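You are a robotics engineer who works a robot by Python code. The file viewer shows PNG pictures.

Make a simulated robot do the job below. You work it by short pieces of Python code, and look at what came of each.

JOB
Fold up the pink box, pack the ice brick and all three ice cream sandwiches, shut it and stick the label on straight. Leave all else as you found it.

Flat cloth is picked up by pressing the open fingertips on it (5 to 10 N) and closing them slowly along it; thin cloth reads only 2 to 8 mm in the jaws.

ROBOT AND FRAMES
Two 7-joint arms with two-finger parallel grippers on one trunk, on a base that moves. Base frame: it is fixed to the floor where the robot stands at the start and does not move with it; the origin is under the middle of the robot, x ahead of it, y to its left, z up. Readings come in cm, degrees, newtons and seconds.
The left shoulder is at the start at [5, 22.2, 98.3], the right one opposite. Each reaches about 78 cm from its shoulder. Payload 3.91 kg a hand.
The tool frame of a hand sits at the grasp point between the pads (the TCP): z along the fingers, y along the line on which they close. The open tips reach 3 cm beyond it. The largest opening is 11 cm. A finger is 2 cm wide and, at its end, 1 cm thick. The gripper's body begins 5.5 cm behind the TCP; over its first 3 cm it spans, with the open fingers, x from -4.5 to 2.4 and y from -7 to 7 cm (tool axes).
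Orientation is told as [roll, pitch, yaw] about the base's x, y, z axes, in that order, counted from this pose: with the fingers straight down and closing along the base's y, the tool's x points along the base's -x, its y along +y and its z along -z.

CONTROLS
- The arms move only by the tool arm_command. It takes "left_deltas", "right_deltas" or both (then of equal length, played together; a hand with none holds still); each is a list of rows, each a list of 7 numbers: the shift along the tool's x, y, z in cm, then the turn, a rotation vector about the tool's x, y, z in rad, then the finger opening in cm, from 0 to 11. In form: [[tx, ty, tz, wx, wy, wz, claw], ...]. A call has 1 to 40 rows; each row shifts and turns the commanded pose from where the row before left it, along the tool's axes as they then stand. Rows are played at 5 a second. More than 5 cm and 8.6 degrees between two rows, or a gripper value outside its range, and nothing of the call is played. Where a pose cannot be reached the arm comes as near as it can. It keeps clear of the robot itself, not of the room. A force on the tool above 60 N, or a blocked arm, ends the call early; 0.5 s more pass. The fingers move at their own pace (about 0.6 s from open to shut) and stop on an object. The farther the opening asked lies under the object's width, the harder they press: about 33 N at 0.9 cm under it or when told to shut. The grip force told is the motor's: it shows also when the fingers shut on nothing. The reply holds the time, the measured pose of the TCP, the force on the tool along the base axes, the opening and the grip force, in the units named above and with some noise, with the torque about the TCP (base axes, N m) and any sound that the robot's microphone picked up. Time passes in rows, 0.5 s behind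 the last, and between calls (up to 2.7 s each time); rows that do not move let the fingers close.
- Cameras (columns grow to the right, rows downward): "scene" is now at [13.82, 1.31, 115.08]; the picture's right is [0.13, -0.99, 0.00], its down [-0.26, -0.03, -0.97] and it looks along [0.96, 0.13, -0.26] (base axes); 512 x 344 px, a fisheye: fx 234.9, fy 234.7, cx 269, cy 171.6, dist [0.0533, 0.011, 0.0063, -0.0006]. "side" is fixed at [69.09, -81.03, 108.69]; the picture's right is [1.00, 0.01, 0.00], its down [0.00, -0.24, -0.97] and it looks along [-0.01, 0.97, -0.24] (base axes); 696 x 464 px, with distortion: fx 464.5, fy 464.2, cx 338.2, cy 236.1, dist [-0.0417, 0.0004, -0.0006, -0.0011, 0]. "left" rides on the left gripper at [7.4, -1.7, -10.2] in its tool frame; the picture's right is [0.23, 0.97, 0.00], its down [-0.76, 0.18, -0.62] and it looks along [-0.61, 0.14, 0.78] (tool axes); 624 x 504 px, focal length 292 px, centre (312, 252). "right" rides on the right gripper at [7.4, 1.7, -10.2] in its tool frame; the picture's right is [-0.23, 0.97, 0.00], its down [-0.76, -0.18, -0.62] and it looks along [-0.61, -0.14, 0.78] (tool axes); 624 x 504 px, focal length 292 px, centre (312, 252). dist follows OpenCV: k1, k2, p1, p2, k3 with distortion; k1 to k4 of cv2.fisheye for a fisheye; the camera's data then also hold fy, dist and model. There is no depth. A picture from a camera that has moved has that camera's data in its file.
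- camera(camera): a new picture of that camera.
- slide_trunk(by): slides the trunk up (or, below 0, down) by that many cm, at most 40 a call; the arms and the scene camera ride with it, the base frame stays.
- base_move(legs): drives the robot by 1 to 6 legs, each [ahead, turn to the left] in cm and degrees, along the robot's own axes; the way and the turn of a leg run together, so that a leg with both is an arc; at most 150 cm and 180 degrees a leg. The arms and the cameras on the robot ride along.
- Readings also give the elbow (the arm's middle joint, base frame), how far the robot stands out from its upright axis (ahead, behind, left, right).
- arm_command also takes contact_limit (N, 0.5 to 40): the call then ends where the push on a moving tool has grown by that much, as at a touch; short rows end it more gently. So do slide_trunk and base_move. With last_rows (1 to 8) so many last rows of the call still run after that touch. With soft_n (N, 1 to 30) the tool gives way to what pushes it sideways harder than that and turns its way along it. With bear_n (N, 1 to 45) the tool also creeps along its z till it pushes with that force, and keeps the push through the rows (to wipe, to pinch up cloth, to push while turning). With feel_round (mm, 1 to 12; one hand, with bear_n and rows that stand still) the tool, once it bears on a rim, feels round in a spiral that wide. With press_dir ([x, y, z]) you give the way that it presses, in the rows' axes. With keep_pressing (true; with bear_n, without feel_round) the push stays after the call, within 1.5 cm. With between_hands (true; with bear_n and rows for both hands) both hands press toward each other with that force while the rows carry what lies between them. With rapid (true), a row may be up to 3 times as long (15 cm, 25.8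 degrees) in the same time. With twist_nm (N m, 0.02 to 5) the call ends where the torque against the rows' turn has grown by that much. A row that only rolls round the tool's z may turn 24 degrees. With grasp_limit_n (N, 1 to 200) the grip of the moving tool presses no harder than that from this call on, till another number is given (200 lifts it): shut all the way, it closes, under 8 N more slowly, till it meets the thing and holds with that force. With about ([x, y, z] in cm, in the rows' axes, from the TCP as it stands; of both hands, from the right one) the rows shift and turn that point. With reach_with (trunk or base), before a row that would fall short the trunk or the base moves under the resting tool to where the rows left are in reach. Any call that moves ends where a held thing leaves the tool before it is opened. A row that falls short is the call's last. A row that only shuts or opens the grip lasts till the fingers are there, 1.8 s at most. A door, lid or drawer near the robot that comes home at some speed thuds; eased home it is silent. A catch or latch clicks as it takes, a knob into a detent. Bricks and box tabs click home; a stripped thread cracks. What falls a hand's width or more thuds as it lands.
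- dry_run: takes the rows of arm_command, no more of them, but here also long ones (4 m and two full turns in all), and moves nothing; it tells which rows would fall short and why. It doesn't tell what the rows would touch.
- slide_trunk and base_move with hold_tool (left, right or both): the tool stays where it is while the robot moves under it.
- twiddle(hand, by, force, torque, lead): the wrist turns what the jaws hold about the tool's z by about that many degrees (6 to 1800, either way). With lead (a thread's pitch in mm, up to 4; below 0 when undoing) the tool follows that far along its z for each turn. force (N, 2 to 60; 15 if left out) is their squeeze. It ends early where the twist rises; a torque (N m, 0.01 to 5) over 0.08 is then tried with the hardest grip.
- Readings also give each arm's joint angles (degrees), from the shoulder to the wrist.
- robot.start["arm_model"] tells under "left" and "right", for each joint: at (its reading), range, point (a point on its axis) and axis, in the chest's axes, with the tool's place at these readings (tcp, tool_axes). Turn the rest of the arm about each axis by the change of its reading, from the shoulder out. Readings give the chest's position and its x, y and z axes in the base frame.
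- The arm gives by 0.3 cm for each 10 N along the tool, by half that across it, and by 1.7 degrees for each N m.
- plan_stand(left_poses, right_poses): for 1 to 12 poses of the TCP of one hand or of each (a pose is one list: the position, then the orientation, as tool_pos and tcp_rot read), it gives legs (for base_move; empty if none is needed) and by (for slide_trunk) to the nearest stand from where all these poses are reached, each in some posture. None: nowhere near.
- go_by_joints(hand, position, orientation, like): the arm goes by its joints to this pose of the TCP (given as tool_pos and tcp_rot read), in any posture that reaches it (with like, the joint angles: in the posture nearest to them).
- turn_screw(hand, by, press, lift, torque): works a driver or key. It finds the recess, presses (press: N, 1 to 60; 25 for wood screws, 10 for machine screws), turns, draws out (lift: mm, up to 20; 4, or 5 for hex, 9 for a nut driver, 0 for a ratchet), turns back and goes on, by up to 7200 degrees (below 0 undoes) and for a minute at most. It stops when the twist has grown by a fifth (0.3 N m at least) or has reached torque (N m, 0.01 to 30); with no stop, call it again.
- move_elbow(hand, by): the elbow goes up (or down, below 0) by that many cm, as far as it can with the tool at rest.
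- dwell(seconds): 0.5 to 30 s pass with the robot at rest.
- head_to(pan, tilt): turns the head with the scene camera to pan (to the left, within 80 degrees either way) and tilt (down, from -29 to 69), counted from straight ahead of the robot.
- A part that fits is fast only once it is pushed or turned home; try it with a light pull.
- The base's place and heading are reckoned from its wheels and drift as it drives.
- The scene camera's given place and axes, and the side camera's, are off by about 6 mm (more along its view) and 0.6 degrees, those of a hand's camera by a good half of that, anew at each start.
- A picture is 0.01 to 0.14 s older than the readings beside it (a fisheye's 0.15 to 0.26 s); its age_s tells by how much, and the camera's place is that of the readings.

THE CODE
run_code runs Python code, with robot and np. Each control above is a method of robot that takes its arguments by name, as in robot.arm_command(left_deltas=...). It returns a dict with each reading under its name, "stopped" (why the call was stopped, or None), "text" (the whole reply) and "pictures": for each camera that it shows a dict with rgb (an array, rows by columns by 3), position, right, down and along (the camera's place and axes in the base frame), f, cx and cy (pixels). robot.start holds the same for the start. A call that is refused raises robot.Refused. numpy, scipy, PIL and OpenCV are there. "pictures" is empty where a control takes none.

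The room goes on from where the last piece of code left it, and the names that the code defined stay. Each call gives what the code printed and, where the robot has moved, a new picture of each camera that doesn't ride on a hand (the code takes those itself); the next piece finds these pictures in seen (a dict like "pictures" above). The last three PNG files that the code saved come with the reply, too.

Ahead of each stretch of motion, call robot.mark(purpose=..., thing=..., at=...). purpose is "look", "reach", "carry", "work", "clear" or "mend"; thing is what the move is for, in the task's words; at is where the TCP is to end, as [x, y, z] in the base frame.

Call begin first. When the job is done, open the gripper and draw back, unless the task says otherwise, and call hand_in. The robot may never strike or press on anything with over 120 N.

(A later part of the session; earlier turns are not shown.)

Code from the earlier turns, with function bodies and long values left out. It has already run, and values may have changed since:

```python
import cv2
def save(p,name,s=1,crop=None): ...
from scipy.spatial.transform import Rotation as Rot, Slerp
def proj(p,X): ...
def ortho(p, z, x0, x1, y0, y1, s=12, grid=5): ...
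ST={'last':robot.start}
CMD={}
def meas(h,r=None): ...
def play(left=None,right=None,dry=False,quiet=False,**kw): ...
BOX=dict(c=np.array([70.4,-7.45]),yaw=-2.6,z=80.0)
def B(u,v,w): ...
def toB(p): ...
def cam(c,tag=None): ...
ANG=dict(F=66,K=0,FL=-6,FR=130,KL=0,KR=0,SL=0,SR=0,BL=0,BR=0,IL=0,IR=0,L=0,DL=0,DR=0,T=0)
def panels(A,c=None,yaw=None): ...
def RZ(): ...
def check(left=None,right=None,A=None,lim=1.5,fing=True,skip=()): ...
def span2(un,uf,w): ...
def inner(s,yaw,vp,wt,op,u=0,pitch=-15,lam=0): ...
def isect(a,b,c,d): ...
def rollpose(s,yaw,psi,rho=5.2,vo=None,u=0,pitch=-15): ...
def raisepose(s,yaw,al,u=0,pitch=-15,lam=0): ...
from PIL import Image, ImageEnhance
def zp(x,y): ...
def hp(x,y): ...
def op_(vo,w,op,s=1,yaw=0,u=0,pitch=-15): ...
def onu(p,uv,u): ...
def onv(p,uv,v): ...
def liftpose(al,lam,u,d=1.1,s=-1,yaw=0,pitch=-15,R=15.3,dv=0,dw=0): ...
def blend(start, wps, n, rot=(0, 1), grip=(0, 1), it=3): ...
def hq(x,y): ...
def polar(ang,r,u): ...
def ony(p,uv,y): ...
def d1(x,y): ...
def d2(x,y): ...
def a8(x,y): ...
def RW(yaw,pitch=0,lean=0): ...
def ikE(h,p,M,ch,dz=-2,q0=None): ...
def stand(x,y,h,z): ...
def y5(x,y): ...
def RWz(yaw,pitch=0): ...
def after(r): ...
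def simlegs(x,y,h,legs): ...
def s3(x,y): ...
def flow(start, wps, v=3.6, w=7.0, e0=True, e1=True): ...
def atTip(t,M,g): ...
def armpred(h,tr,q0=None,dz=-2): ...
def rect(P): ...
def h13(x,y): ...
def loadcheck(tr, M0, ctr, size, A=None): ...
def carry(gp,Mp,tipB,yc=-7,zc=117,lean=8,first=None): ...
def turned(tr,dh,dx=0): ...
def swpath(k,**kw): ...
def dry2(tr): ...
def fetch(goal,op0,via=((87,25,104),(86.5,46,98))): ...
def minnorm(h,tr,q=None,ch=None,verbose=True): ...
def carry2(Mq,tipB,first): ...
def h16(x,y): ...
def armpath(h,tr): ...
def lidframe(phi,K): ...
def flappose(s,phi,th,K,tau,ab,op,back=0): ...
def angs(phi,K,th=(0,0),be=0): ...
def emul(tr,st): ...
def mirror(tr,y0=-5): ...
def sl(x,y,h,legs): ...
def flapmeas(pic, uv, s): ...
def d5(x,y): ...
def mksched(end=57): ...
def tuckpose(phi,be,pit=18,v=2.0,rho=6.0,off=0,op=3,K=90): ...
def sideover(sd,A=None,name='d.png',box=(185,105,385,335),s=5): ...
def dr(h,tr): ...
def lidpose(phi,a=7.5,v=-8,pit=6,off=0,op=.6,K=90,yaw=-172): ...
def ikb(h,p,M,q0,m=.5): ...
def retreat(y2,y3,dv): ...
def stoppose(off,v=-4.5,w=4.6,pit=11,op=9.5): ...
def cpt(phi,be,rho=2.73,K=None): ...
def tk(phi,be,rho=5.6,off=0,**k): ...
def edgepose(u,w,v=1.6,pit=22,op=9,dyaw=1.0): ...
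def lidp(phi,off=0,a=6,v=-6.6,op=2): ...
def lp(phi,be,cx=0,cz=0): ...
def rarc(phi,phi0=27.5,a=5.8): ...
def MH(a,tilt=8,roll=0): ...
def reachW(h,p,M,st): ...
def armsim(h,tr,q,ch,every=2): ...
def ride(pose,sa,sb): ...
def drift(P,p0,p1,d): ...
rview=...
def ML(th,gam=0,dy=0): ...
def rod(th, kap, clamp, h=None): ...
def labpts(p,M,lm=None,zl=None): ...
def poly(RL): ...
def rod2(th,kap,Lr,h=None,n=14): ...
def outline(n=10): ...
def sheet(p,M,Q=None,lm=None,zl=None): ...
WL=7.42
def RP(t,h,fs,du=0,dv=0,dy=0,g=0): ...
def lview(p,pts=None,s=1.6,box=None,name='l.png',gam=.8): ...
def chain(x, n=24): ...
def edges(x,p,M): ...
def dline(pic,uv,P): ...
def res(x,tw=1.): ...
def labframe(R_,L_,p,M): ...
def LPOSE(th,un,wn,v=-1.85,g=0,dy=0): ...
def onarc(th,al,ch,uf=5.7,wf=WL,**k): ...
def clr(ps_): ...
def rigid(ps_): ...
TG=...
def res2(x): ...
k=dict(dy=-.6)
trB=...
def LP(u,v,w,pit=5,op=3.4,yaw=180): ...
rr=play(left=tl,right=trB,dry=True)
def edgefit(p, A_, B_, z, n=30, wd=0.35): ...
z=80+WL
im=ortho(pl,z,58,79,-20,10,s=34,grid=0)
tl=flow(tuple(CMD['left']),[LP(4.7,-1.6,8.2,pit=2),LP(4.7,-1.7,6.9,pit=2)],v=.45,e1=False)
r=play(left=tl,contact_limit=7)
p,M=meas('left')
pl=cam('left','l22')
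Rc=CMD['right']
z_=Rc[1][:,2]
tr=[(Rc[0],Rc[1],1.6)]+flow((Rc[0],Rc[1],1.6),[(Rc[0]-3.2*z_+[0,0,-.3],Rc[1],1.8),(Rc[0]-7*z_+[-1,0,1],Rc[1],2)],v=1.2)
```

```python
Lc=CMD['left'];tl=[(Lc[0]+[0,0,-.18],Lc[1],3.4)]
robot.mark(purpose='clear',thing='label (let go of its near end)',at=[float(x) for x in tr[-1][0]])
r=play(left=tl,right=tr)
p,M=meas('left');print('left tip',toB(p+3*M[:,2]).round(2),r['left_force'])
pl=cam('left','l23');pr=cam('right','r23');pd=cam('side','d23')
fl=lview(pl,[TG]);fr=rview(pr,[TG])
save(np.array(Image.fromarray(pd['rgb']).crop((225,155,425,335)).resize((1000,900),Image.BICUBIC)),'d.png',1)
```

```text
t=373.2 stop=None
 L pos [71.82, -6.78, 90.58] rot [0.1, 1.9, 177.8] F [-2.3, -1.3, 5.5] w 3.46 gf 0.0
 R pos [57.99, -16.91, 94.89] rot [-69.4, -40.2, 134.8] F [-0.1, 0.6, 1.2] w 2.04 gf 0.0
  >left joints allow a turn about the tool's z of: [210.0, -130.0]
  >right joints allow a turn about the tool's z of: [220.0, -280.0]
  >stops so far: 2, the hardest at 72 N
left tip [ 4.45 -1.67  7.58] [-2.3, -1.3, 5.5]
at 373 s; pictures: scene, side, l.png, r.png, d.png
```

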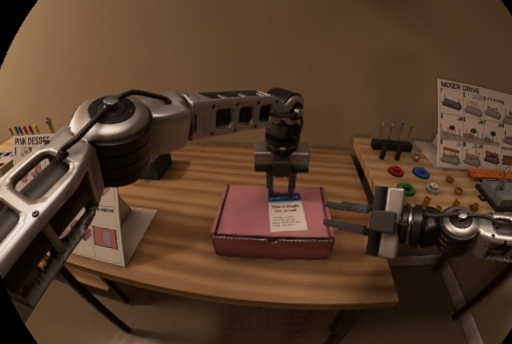

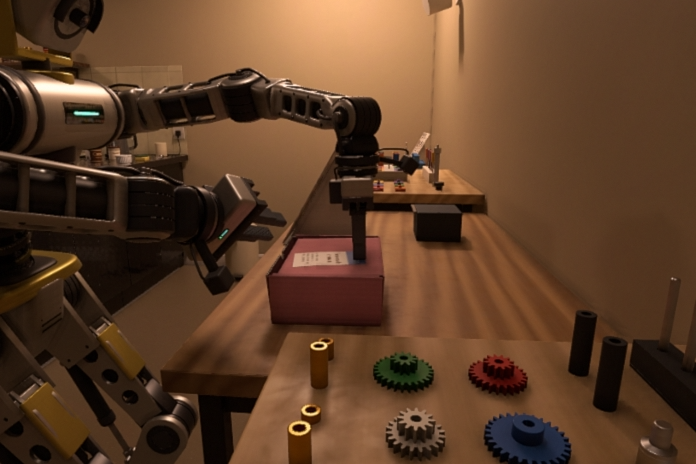

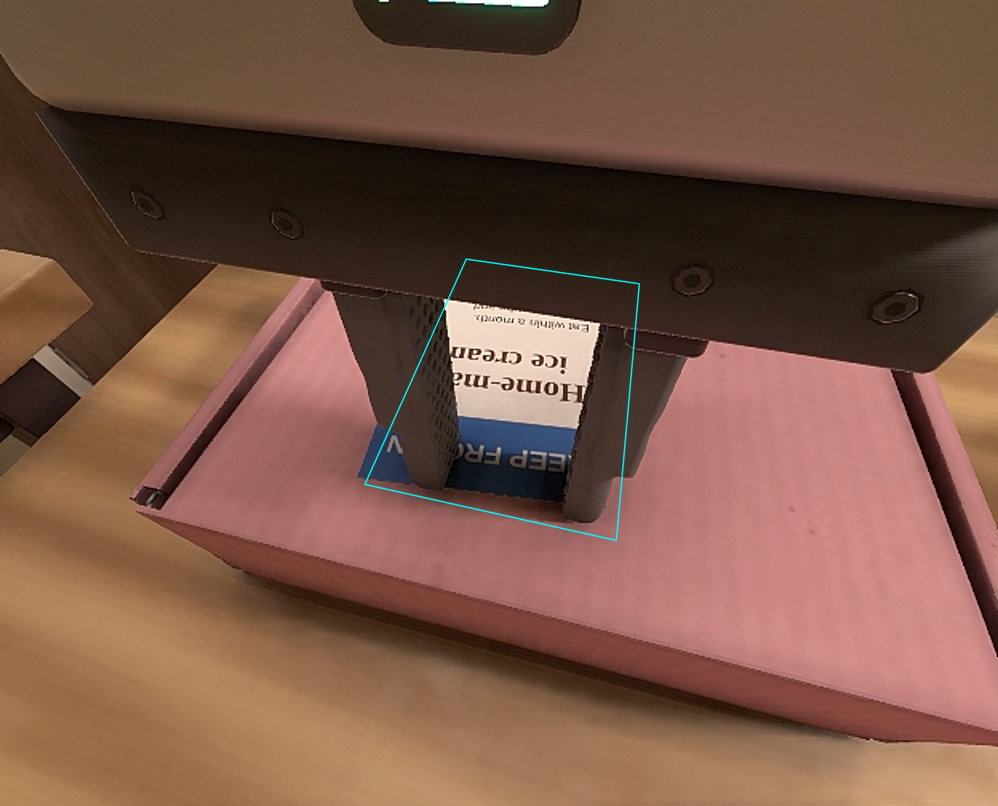

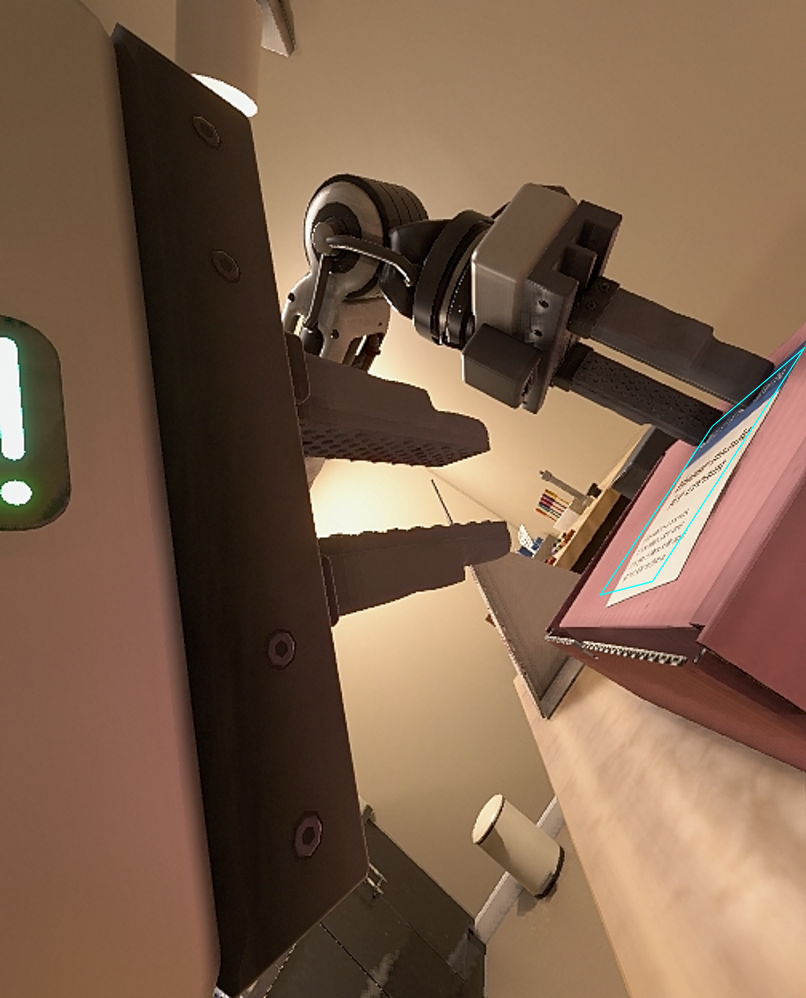

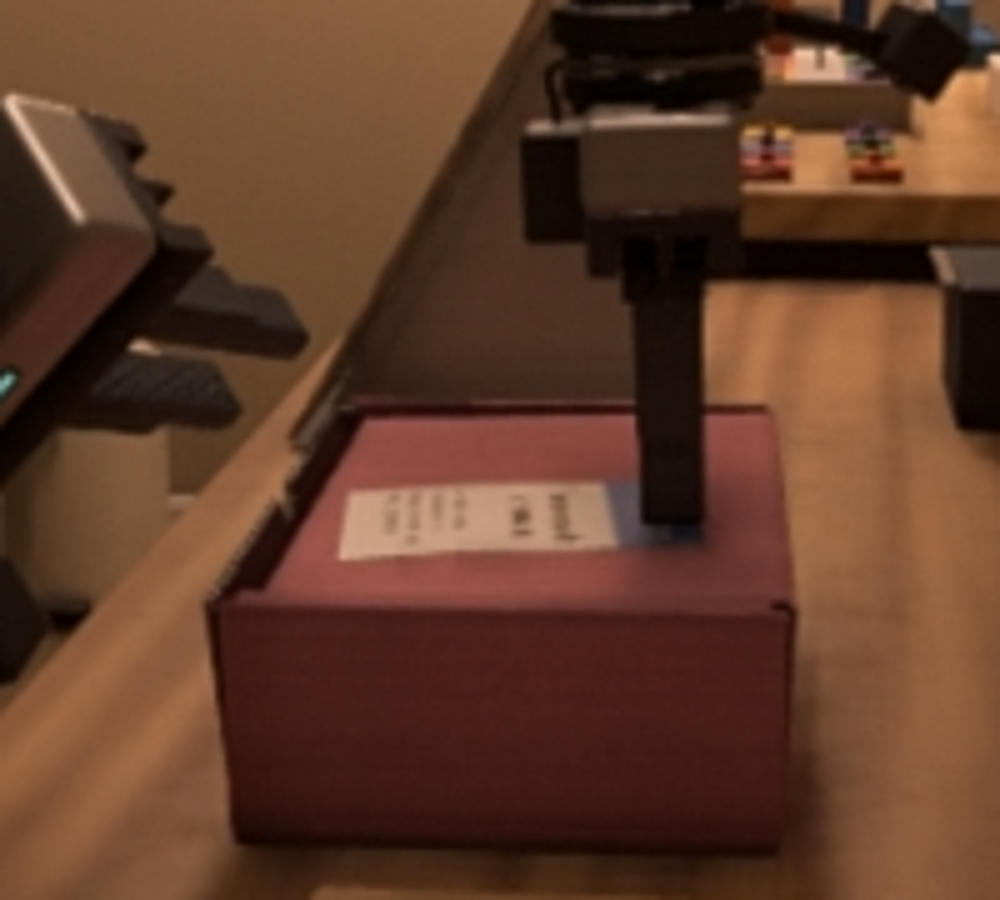

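```python
z=80+7.5
save(ortho(pl,z,58,79,-20,10,s=34,grid=0),'o.png',1)
print('hinge',edgefit(pl,B(8.25,-10,7.5),B(8.25,10,7.5),z))
print('label far',edgefit(pl,B(5.35,-3,7.5),B(5.0,0,7.5),z,wd=.4))
print('blue line',edgefit(pl,B(2.55,-3,7.5),B(2.2,0,7.5),z,wd=.4))
fr=rview(pr,None,s=4.5,box=(195,0,440,170),name='r.png',gam=.7)
ps=cam('scene','s23')
save((255*(np.array(Image.fromarray(ps['rgb']).crop((205,175,345,265)).resize((1120,720),Image.BICUBIC))/255.)**.8).astype(np.uint8),'s.png',1)
print(ST['last']['text'][-400:])
```

```text
hinge (array([ 8.1 , -0.67]), np.float64(-0.28), 0.026)
label far (array([ 5.11, -1.56]), np.float64(5.53), 0.016)
blue line (array([ 2.42, -1.49]), np.float64(5.68), 0.011)
: [210.0, -130.0]
right joints allow a turn about the tool's z of: [220.0, -280.0]
trunk travel left (down, up): [-34.7, 13.6]
robot x, y, heading: [16.62, -4.12, 0.8]
stands out: [64.9, 29.3, 29.3, 56.8]
chest position: [16.45, -4.56, 110.52]
chest axes: [[0.9999, 0.0157, 0.0006], [-0.0157, 0.9999, 0.0001], [-0.0006, -0.0001, 1.0]]
head pan, tilt: [-0.1, 35.0]
stops so far: 2, the hardest at 72 N
at 373 s; pictures: o.png, r.png, s.png
```

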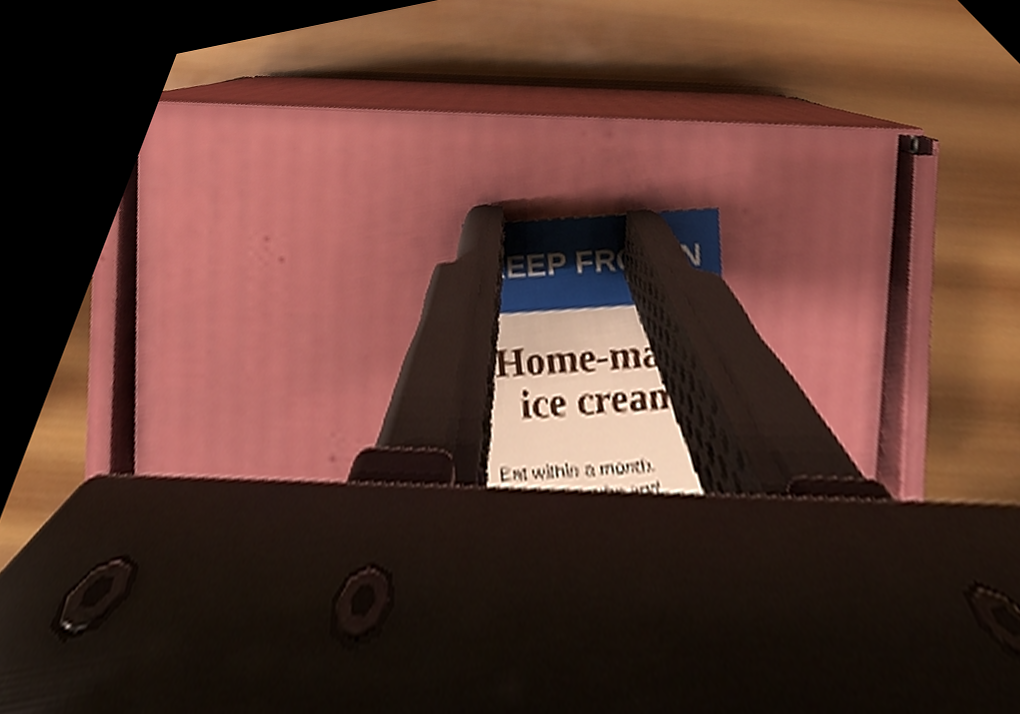

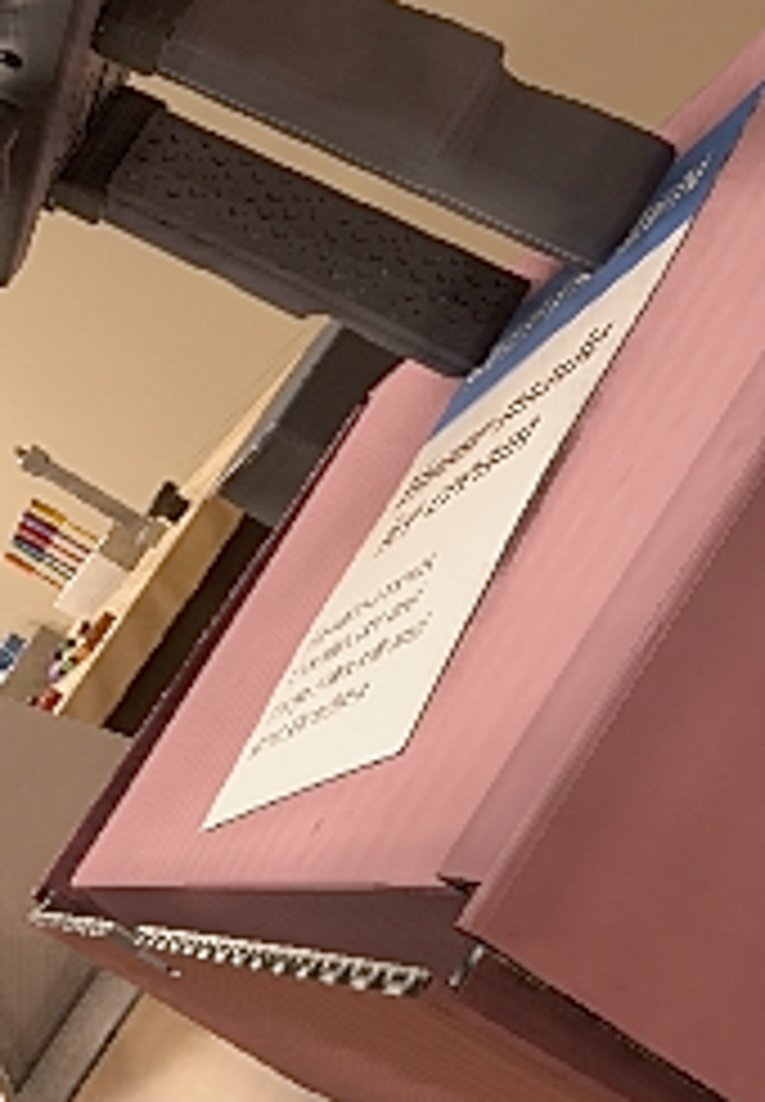

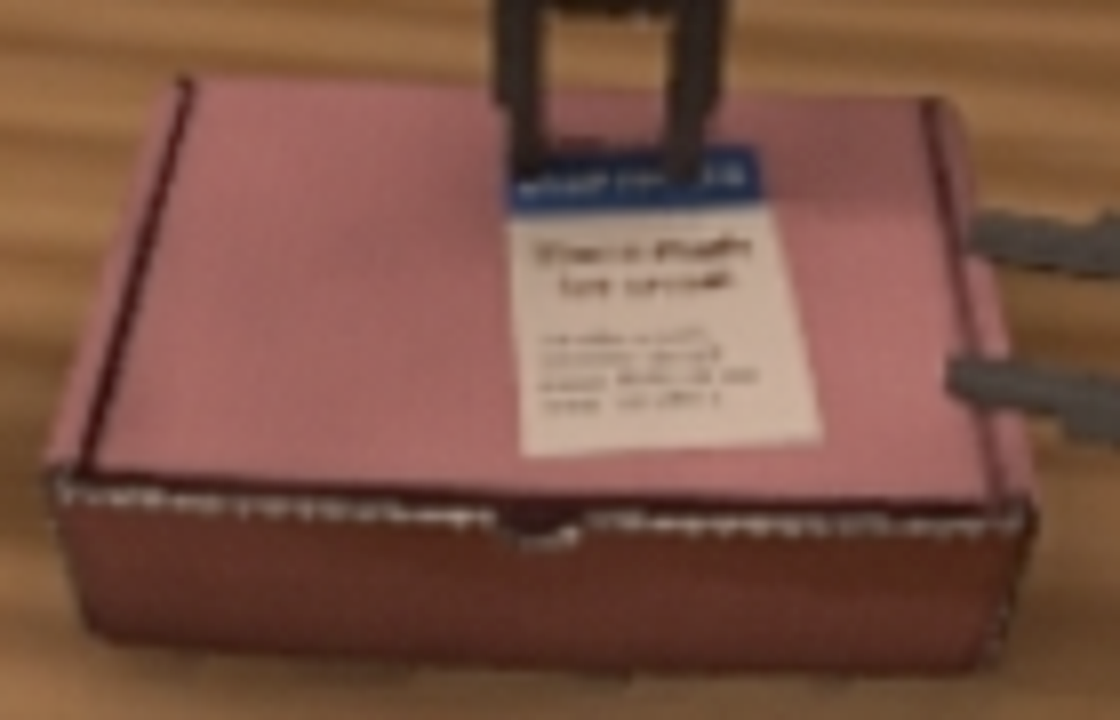

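```python
Lc=[CMD['left'][0].copy(),CMD['left'][1].copy(),3.4];piv=Lc[0]+3*Lc[1][:,2]
def twist(ang,du,dv,dz=0):
    R_=Rot.from_euler('z',ang,degrees=True).as_matrix();return (piv+R_@(Lc[0]-piv)+RZ()@[du,dv,dz],R_@Lc[1],3.4)
n=7;s_=(1-np.cos(np.linspace(0,np.pi,n+1)[1:]))/2
tl=[twist(-6.1*x,.55*x,.45*x) for x in s_]
robot.mark(purpose='mend',thing='label (turn it straight)',at=[float(x) for x in tl[-1][0]])
r=play(left=tl);print(r['left_moment'])
p,M=meas('left');print('left tip',toB(p+3*M[:,2]).round(2))
pl=cam('left','l24');pr=cam('right','r24');ps=cam('scene','s24')
save(ortho(pl,z,58,79,-20,10,s=34,grid=0),'o.png',1)
fr=rview(pr,None,s=4.5,box=(195,0,440,170),name='r.png',gam=.7)
save((255*(np.array(Image.fromarray(ps['rgb']).crop((205,175,345,265)).resize((1120,720),Image.BICUBIC))/255.)**.8).astype(np.uint8),'s.png',1)
print('hinge',edgefit(pl,B(8.2,-10,7.5),B(8.2,10,7.5),z,wd=.45))
print('blue line',edgefit(pl,B(2.7,-2.6,7.5),B(2.7,.2,7.5),z,wd=.6))
```

```text
t=374.9 stop=None
 L pos [72.32, -6.27, 90.53] rot [-0.1, 1.6, 172.3] F [-3.4, -1.7, 5.1] w 3.46 gf 0.0
 R pos [57.98, -16.9, 94.89] rot [-69.4, -40.2, 134.8] F [-0.2, 0.7, -0.1] w 2.04 gf 0.0
  >left joints allow a turn about the tool's z of: [210.0, -140.0]
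  >stops so far: 2, the hardest at 72 N
[0.06, 0.11, 0.08]
left tip [ 4.92 -1.14  7.53]
hinge (array([ 8.42, -1.2 ]), np.float64(-0.36), 0.015)
blue line (array([ 2.66, -1.16]), np.float64(5.41), 0.017)
at 375 s; pictures: scene, side, o.png, r.png, s.png
```

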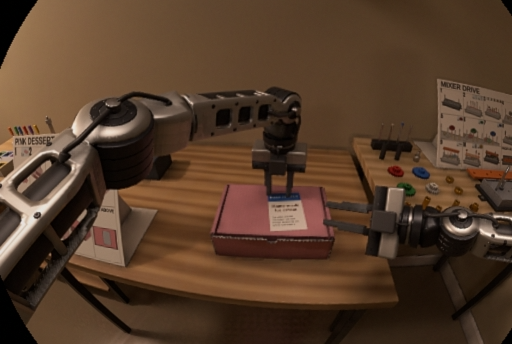

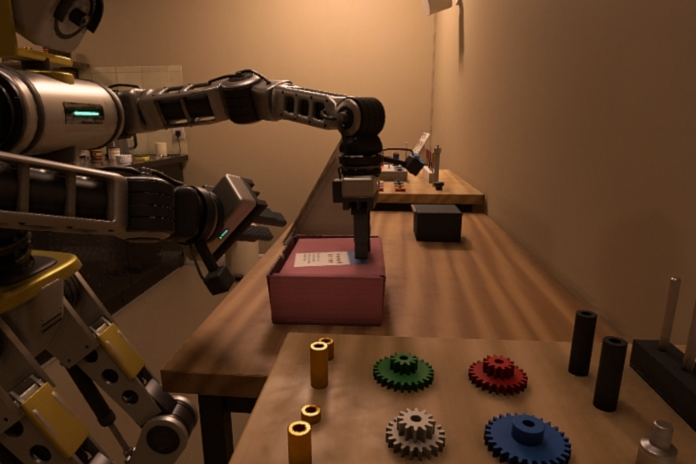

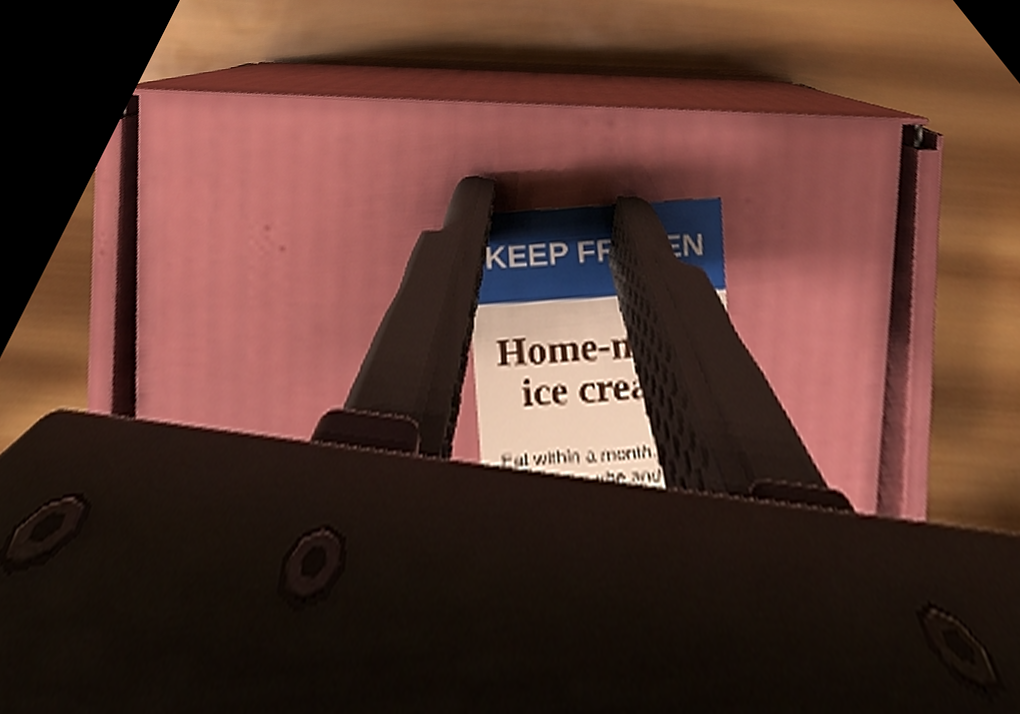

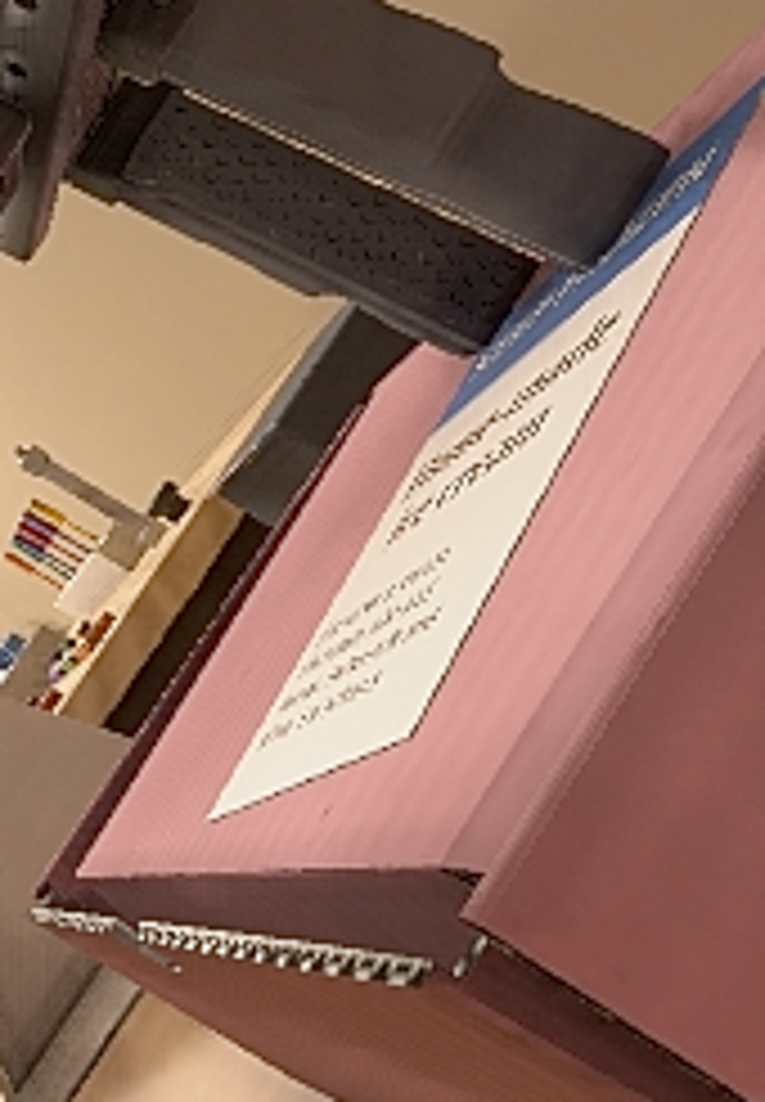

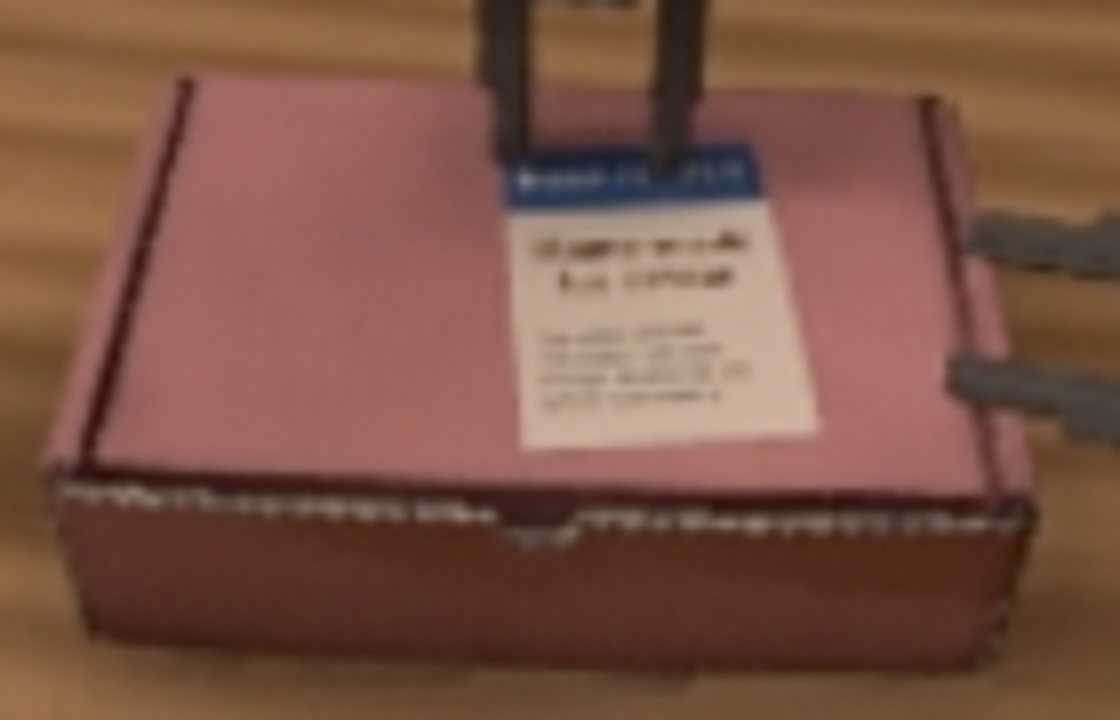

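```python
def LQ(u,v,w,yaw,op,pit=0): return atTip(B(u,v,w),RZ()@RW(180+yaw,pit),op)
Lc=CMD['left'];p,M=meas('left');t0=toB(p+3*M[:,2])
tl=flow(tuple(Lc),[(Lc[0]+[-.1,0,1.1],Lc[1],3.6),LQ(2,-2.1,9.8,0,7.5,1),LQ(-.1,-2.78,8.7,5.4,9.6)],v=1.0,w=4)
check(left=tl,lim=1.2,fing=False);print(len(tl),dr('left',tl))
robot.mark(purpose='mend',thing='label (turn it straight)',at=[float(x) for x in LQ(-.1,-2.78,7.4,5.4,9.6)[0]])
r=play(left=tl,grasp_limit_n=200)
pl=cam('left','l25');pr=cam('right','r25')
save(ortho(pl,z,58,79,-20,10,s=34,grid=0),'o.png',1)
fr=rview(pr,None,s=4.5,box=(195,0,440,170),name='r.png',gam=.7)
fl=lview(pl,None)
```

```text
near: {}
10 every row is in reach
t=377.6 stop=None
 L pos [67.47, -7.8, 91.52] rot [0.0, 0.1, -176.3] F [0.1, 1.0, -0.4] w 9.66 gf 0.1
 R pos [58.04, -16.9, 94.86] rot [-69.2, -40.1, 134.8] F [-0.1, -0.2, -0.2] w 2.04 gf 0.2
  >left joints allow a turn about the tool's z of: [230.0, -120.0]
  >stops so far: 2, the hardest at 72 N
at 378 s; pictures: scene, side, o.png, r.png, l.png
```

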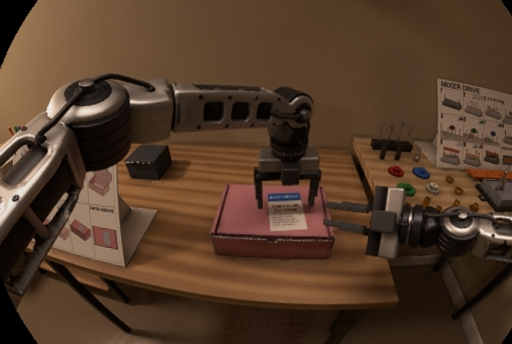

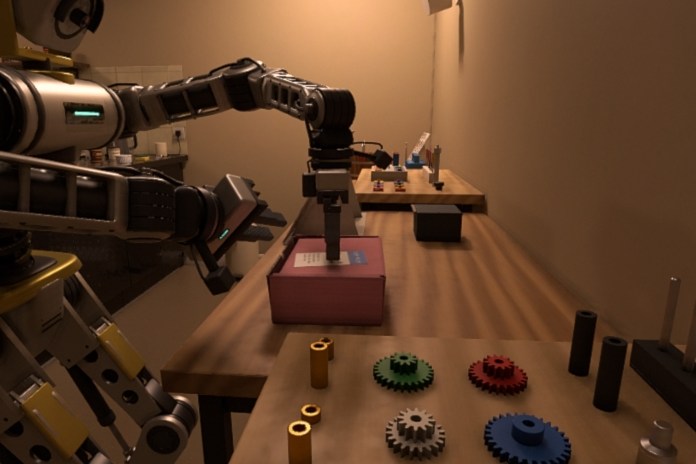

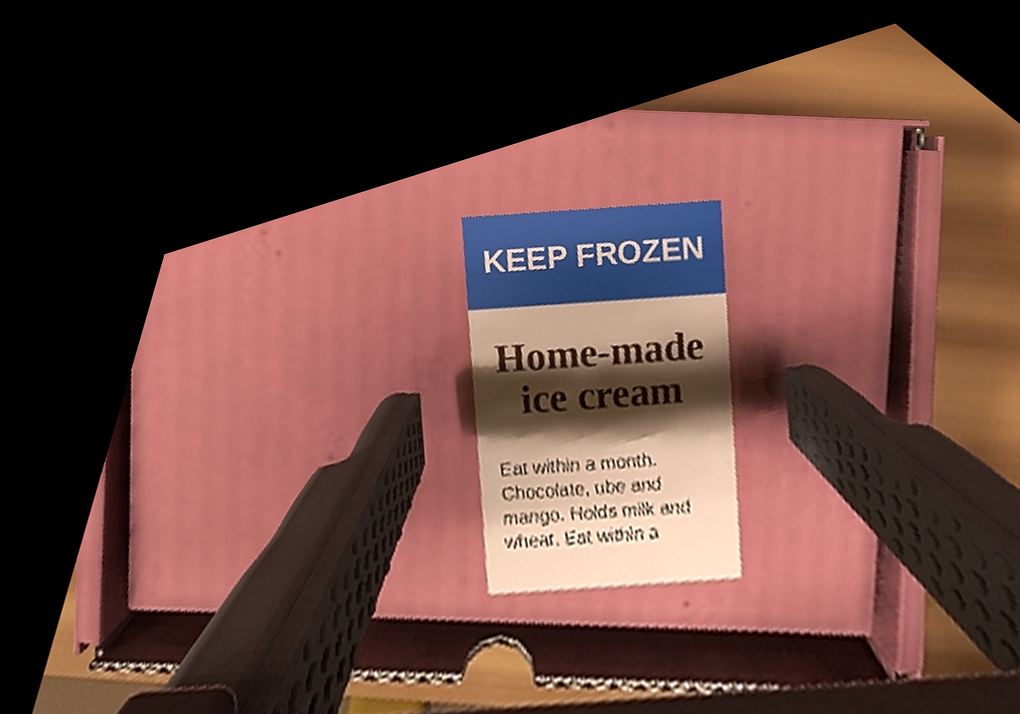

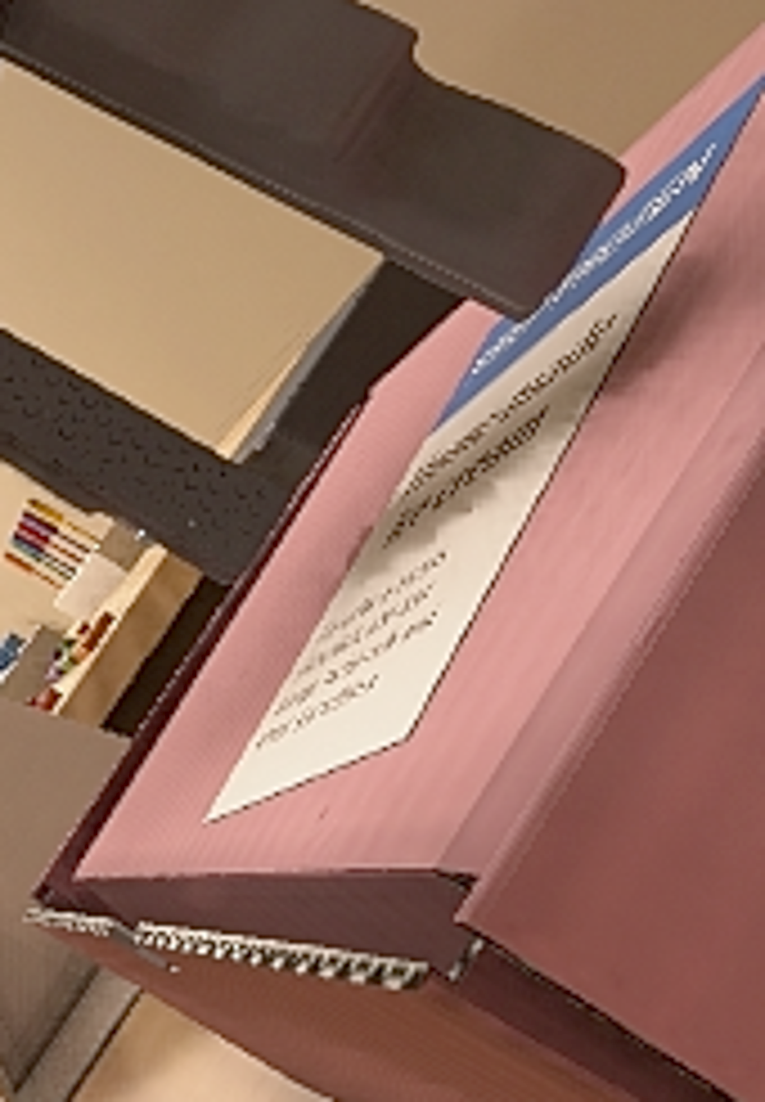

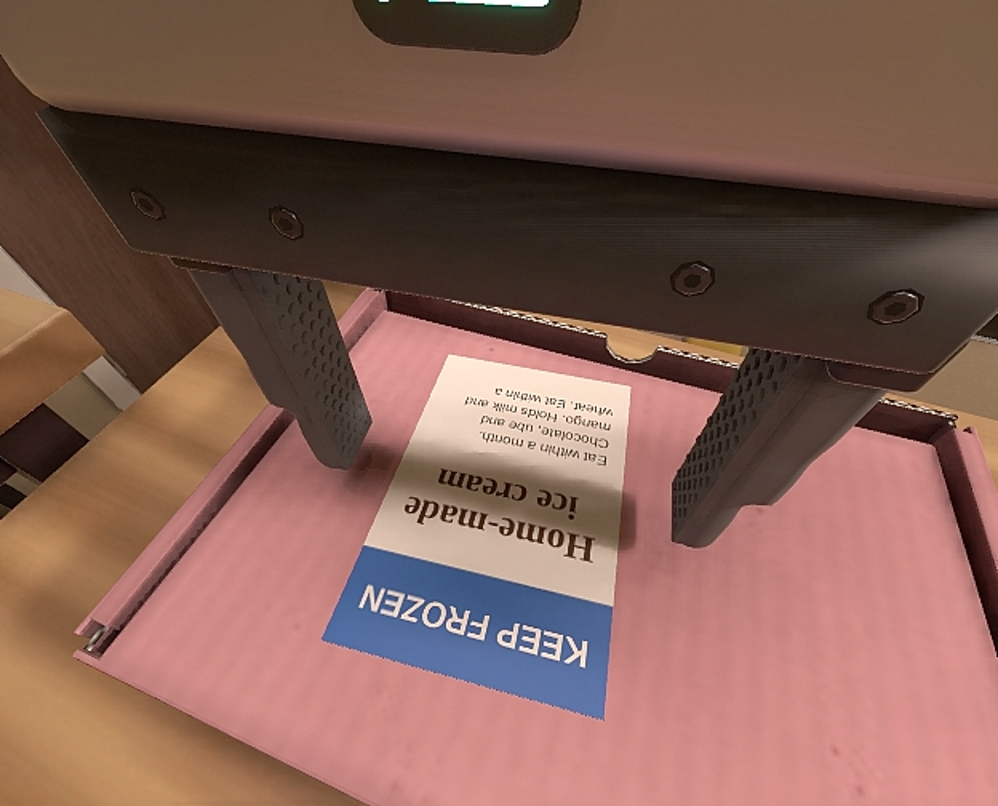

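```python
def lidplane(p,s=34):
    # picture rectified onto the lid's plane, in box axes: up = +u, left = +v
    us=10-(np.arange(int(20*s))+.5)/s;vs=13-(np.arange(int(26*s))+.5)/s;U,V=np.meshgrid(us,vs,indexing='ij')
    a=np.radians(BOX['yaw']);P=np.stack([BOX['c'][0]+U*np.cos(a)-V*np.sin(a),BOX['c'][1]+U*np.sin(a)+V*np.cos(a),87.42+.02*U],-1).reshape(-1,3)
    uv=np.nan_to_num(proj(p,P),nan=-10).astype(np.float32);return cv2.remap(p['rgb'],uv[:,0].reshape(U.shape),uv[:,1].reshape(U.shape),cv2.INTER_CUBIC),us,vs
def labmeas(p,name='o.png'):
    im,us,vs=lidplane(p);f=im.astype(float);blue=(f[...,2]>f[...,0]*1.25)&(f[...,2]>50)
    n_,lb,st_,_=cv2.connectedComponentsWithStats(blue.astype(np.uint8));k=1+np.argmax(st_[1:,4]);ys,xs=np.nonzero(lb==k)
    cols=np.arange(xs.min()+14,xs.max()-14);top=np.array([ys[xs==c].min() for c in cols]);bot=np.array([ys[xs==c].max() for c in cols])
    def rl(x,y):
        k=np.ones(len(x),bool)
        for _ in range(4): c=np.polyfit(x[k],y[k],1);r_=np.abs(y-np.polyval(c,x));k=r_<max(.03,2*np.median(r_[k]))
        return c
    ct=rl(vs[cols],us[top]);cb=rl(vs[cols],us[bot]);vc=.5*(vs[xs.min()]+vs[xs.max()])
    # lid's front edge: bright pink to dark
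    cols=np.nonzero((vs<3)&(vs>-9))[0];rws=np.nonzero((us<-6.5)&(us>-8.0))[0];gq=-np.gradient(cv2.GaussianBlur(f[...,0],(0,0),1.2),axis=0)[rws][:,cols];cf=rl(vs[cols],us[rws][gq.argmax(0)])
    A_=lambda c:-np.degrees(np.arctan(c[0]));ang=.5*(A_(ct)+A_(cb))
    print('label far %.2f blue %.2f lid front %.2f deg -> skew %.2f | far edge u %.2f, header v %.2f, lid front u %.2f'%(A_(ct),A_(cb),A_(cf),ang-A_(cf),np.polyval(ct,vc),vc,np.polyval(cf,vc)))
    save(im,name,1)
labmeas(pl)
tl=flow(tuple(CMD['left']),[LQ(-.1,-2.75,6.8,5.4,9.2)],v=.35,e1=False)
r=play(left=tl,contact_limit=5,quiet=True);p,M=meas('left');print('tip',toB(p+3*M[:,2]).round(2),r['left_force'],r['left_moment'],r['stopped'])
Lc=CMD['left'];Lc=(Lc[0]+[0,0,-.15],Lc[1],9.2)
r=play(left=[Lc,Lc,Lc],quiet=True);p,M=meas('left');print('tip',toB(p+3*M[:,2]).round(2),r['left_force'],r['left_moment'])
r=play(left=[(Lc[0],Lc[1],6.7)],grasp_limit_n=12);print(r['left_moment'])
pl=cam('left','l26');pr=cam('right','r26');labmeas(pl)
fr=rview(pr,None,s=4.5,box=(195,0,440,170),name='r.png',gam=.7)
```

```text
label far 5.80 blue 5.78 lid front -0.15 deg -> skew 5.94 | far edge u 5.40, header v -2.37, lid front u -7.05
tip [-0.16 -2.84  7.48] [0.4, -1.2, 0.9] [0.01, 0.02, -0.02] stopped in row 7 (left hand): the force on the tool changed by as much as was asked; the commanded pose now lies on the row's line, as far along as the tool got
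tip [-0.15 -2.84  7.47] [0.2, -0.2, 4.6] [-0.02, -0.04, 0.02]
t=381.8 stop=None
 L pos [67.4, -7.91, 90.35] rot [0.1, 0.3, -176.3] F [1.0, -2.7, 4.6] w 7.59 gf 9.6
 R pos [58.01, -16.91, 94.87] rot [-69.2, -40.1, 134.8] F [0.2, -0.4, 0.9] w 2.04 gf 0.1
  >left joints allow a turn about the tool's z of: [230.0, -120.0]
  >stops so far: 2, the hardest at 72 N
[0.02, -0.08, -0.01]
label far 5.91 blue 5.87 lid front -0.02 deg -> skew 5.91 | far edge u 5.37, header v -2.21, lid front u -6.87
at 382 s; pictures: scene, side, o.png, r.png
```

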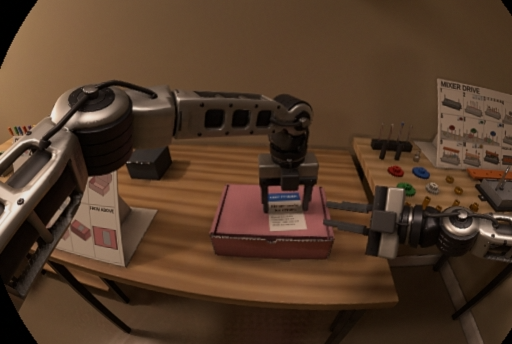

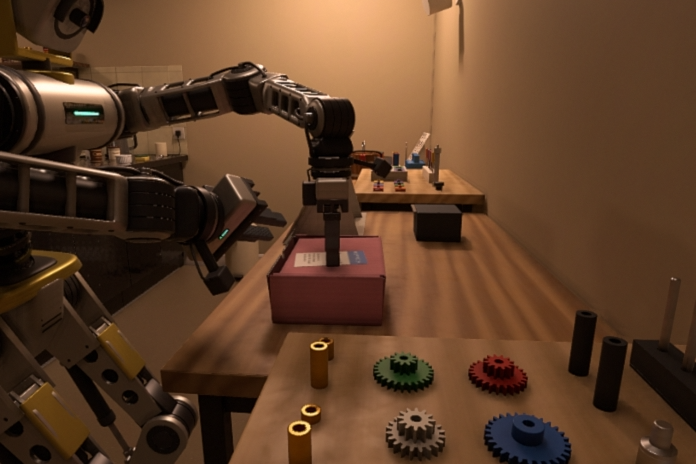

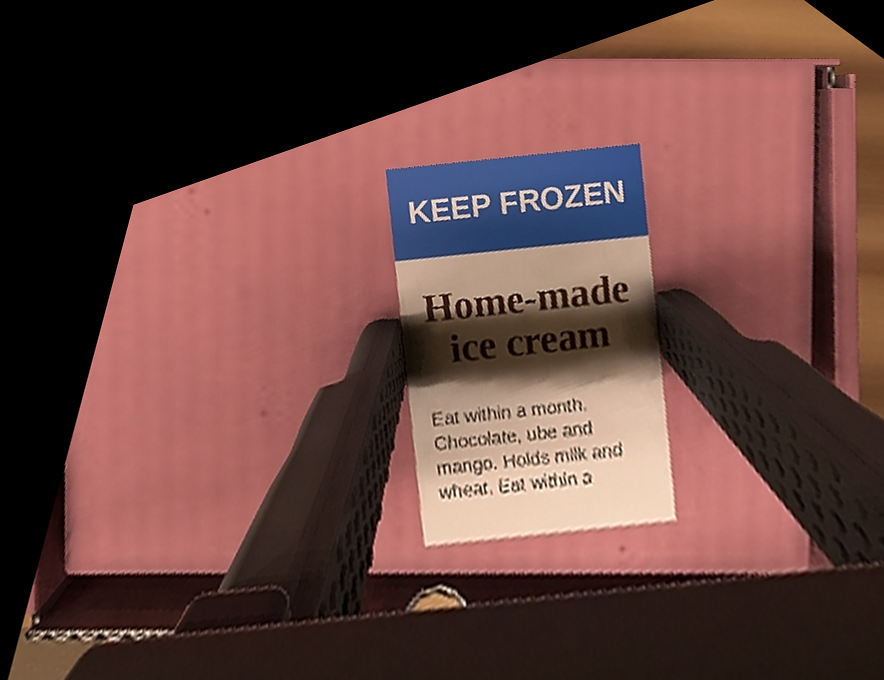

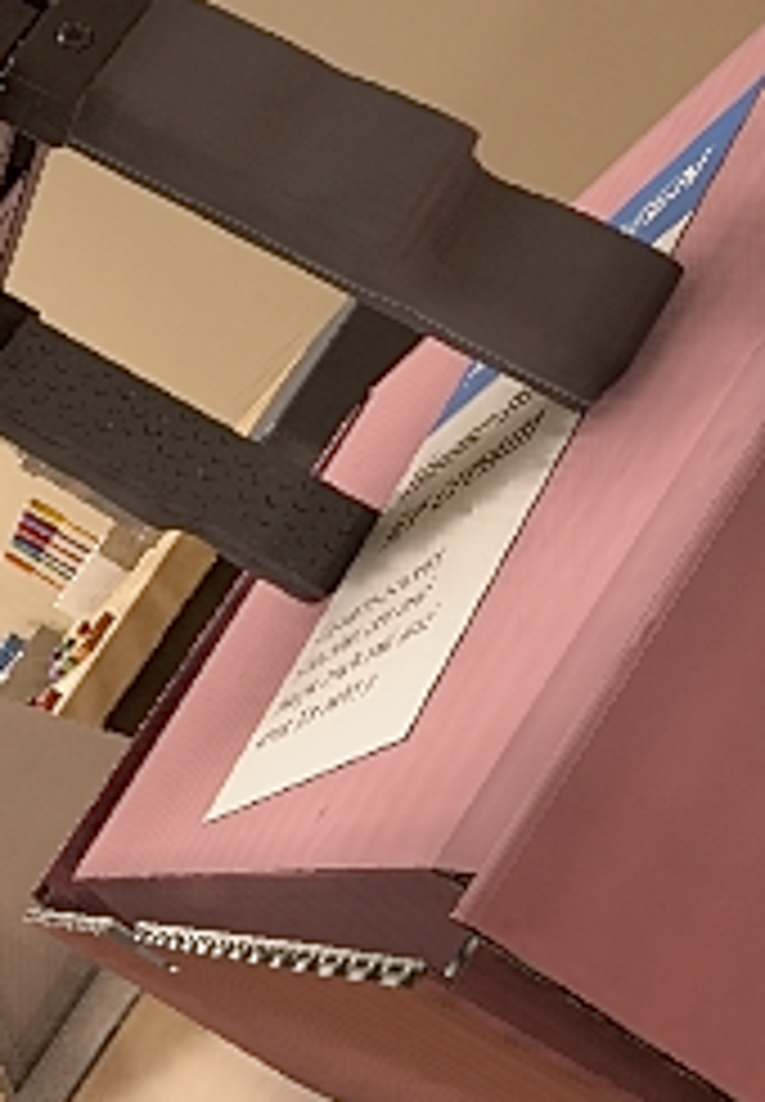

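```python
Lc=[CMD['left'][0].copy(),CMD['left'][1].copy(),6.7];piv=Lc[0]+3*Lc[1][:,2]
def twist(ang,du=0,dv=0,dz=0,g=6.7):
    R_=Rot.from_euler('z',ang,degrees=True).as_matrix();return (piv+R_@(Lc[0]-piv)+RZ()@[du,dv,dz],R_@Lc[1],g)
n=6;s_=np.linspace(0,1,n+1)[1:]
tl=[twist(-3.5*x) for x in s_]
robot.mark(purpose='mend',thing='label (turn it straight)',at=[float(x) for x in tl[-1][0]])
r=play(left=tl);print(r['left_moment'],[l for l in r['text'].split('\n') if 'ound' in l or 'hear' in l])
pl=cam('left','l27');pr=cam('right','r27');labmeas(pl)
fr=rview(pr,None,s=4.5,box=(195,0,440,170),name='r.png',gam=.7)
```

```text
t=383.6 stop=stopped in row 6 (left hand): the held thing left the tool; the commanded pose is now the measured one
 L pos [67.38, -7.76, 90.43] rot [0.1, 0.3, -179.4] F [-0.2, 0.0, 0.2] w 6.63 gf 0.0
 R pos [58.03, -16.9, 94.86] rot [-69.2, -40.1, 134.8] F [-0.1, 0.7, -1.0] w 2.04 gf 0.0
  >left joints allow a turn about the tool's z of: [230.0, -120.0]
  >stops so far: 2, the hardest at 72 N
  >stopped in row 6 (left hand): the held thing left the tool; the commanded pose is now the measured one
[0.0, 0.02, -0.02] []
label far 5.54 blue 5.50 lid front -0.42 deg -> skew 5.93 | far edge u 5.35, header v -2.21, lid front u -6.93
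at 384 s; pictures: scene, side, o.png, r.png
```

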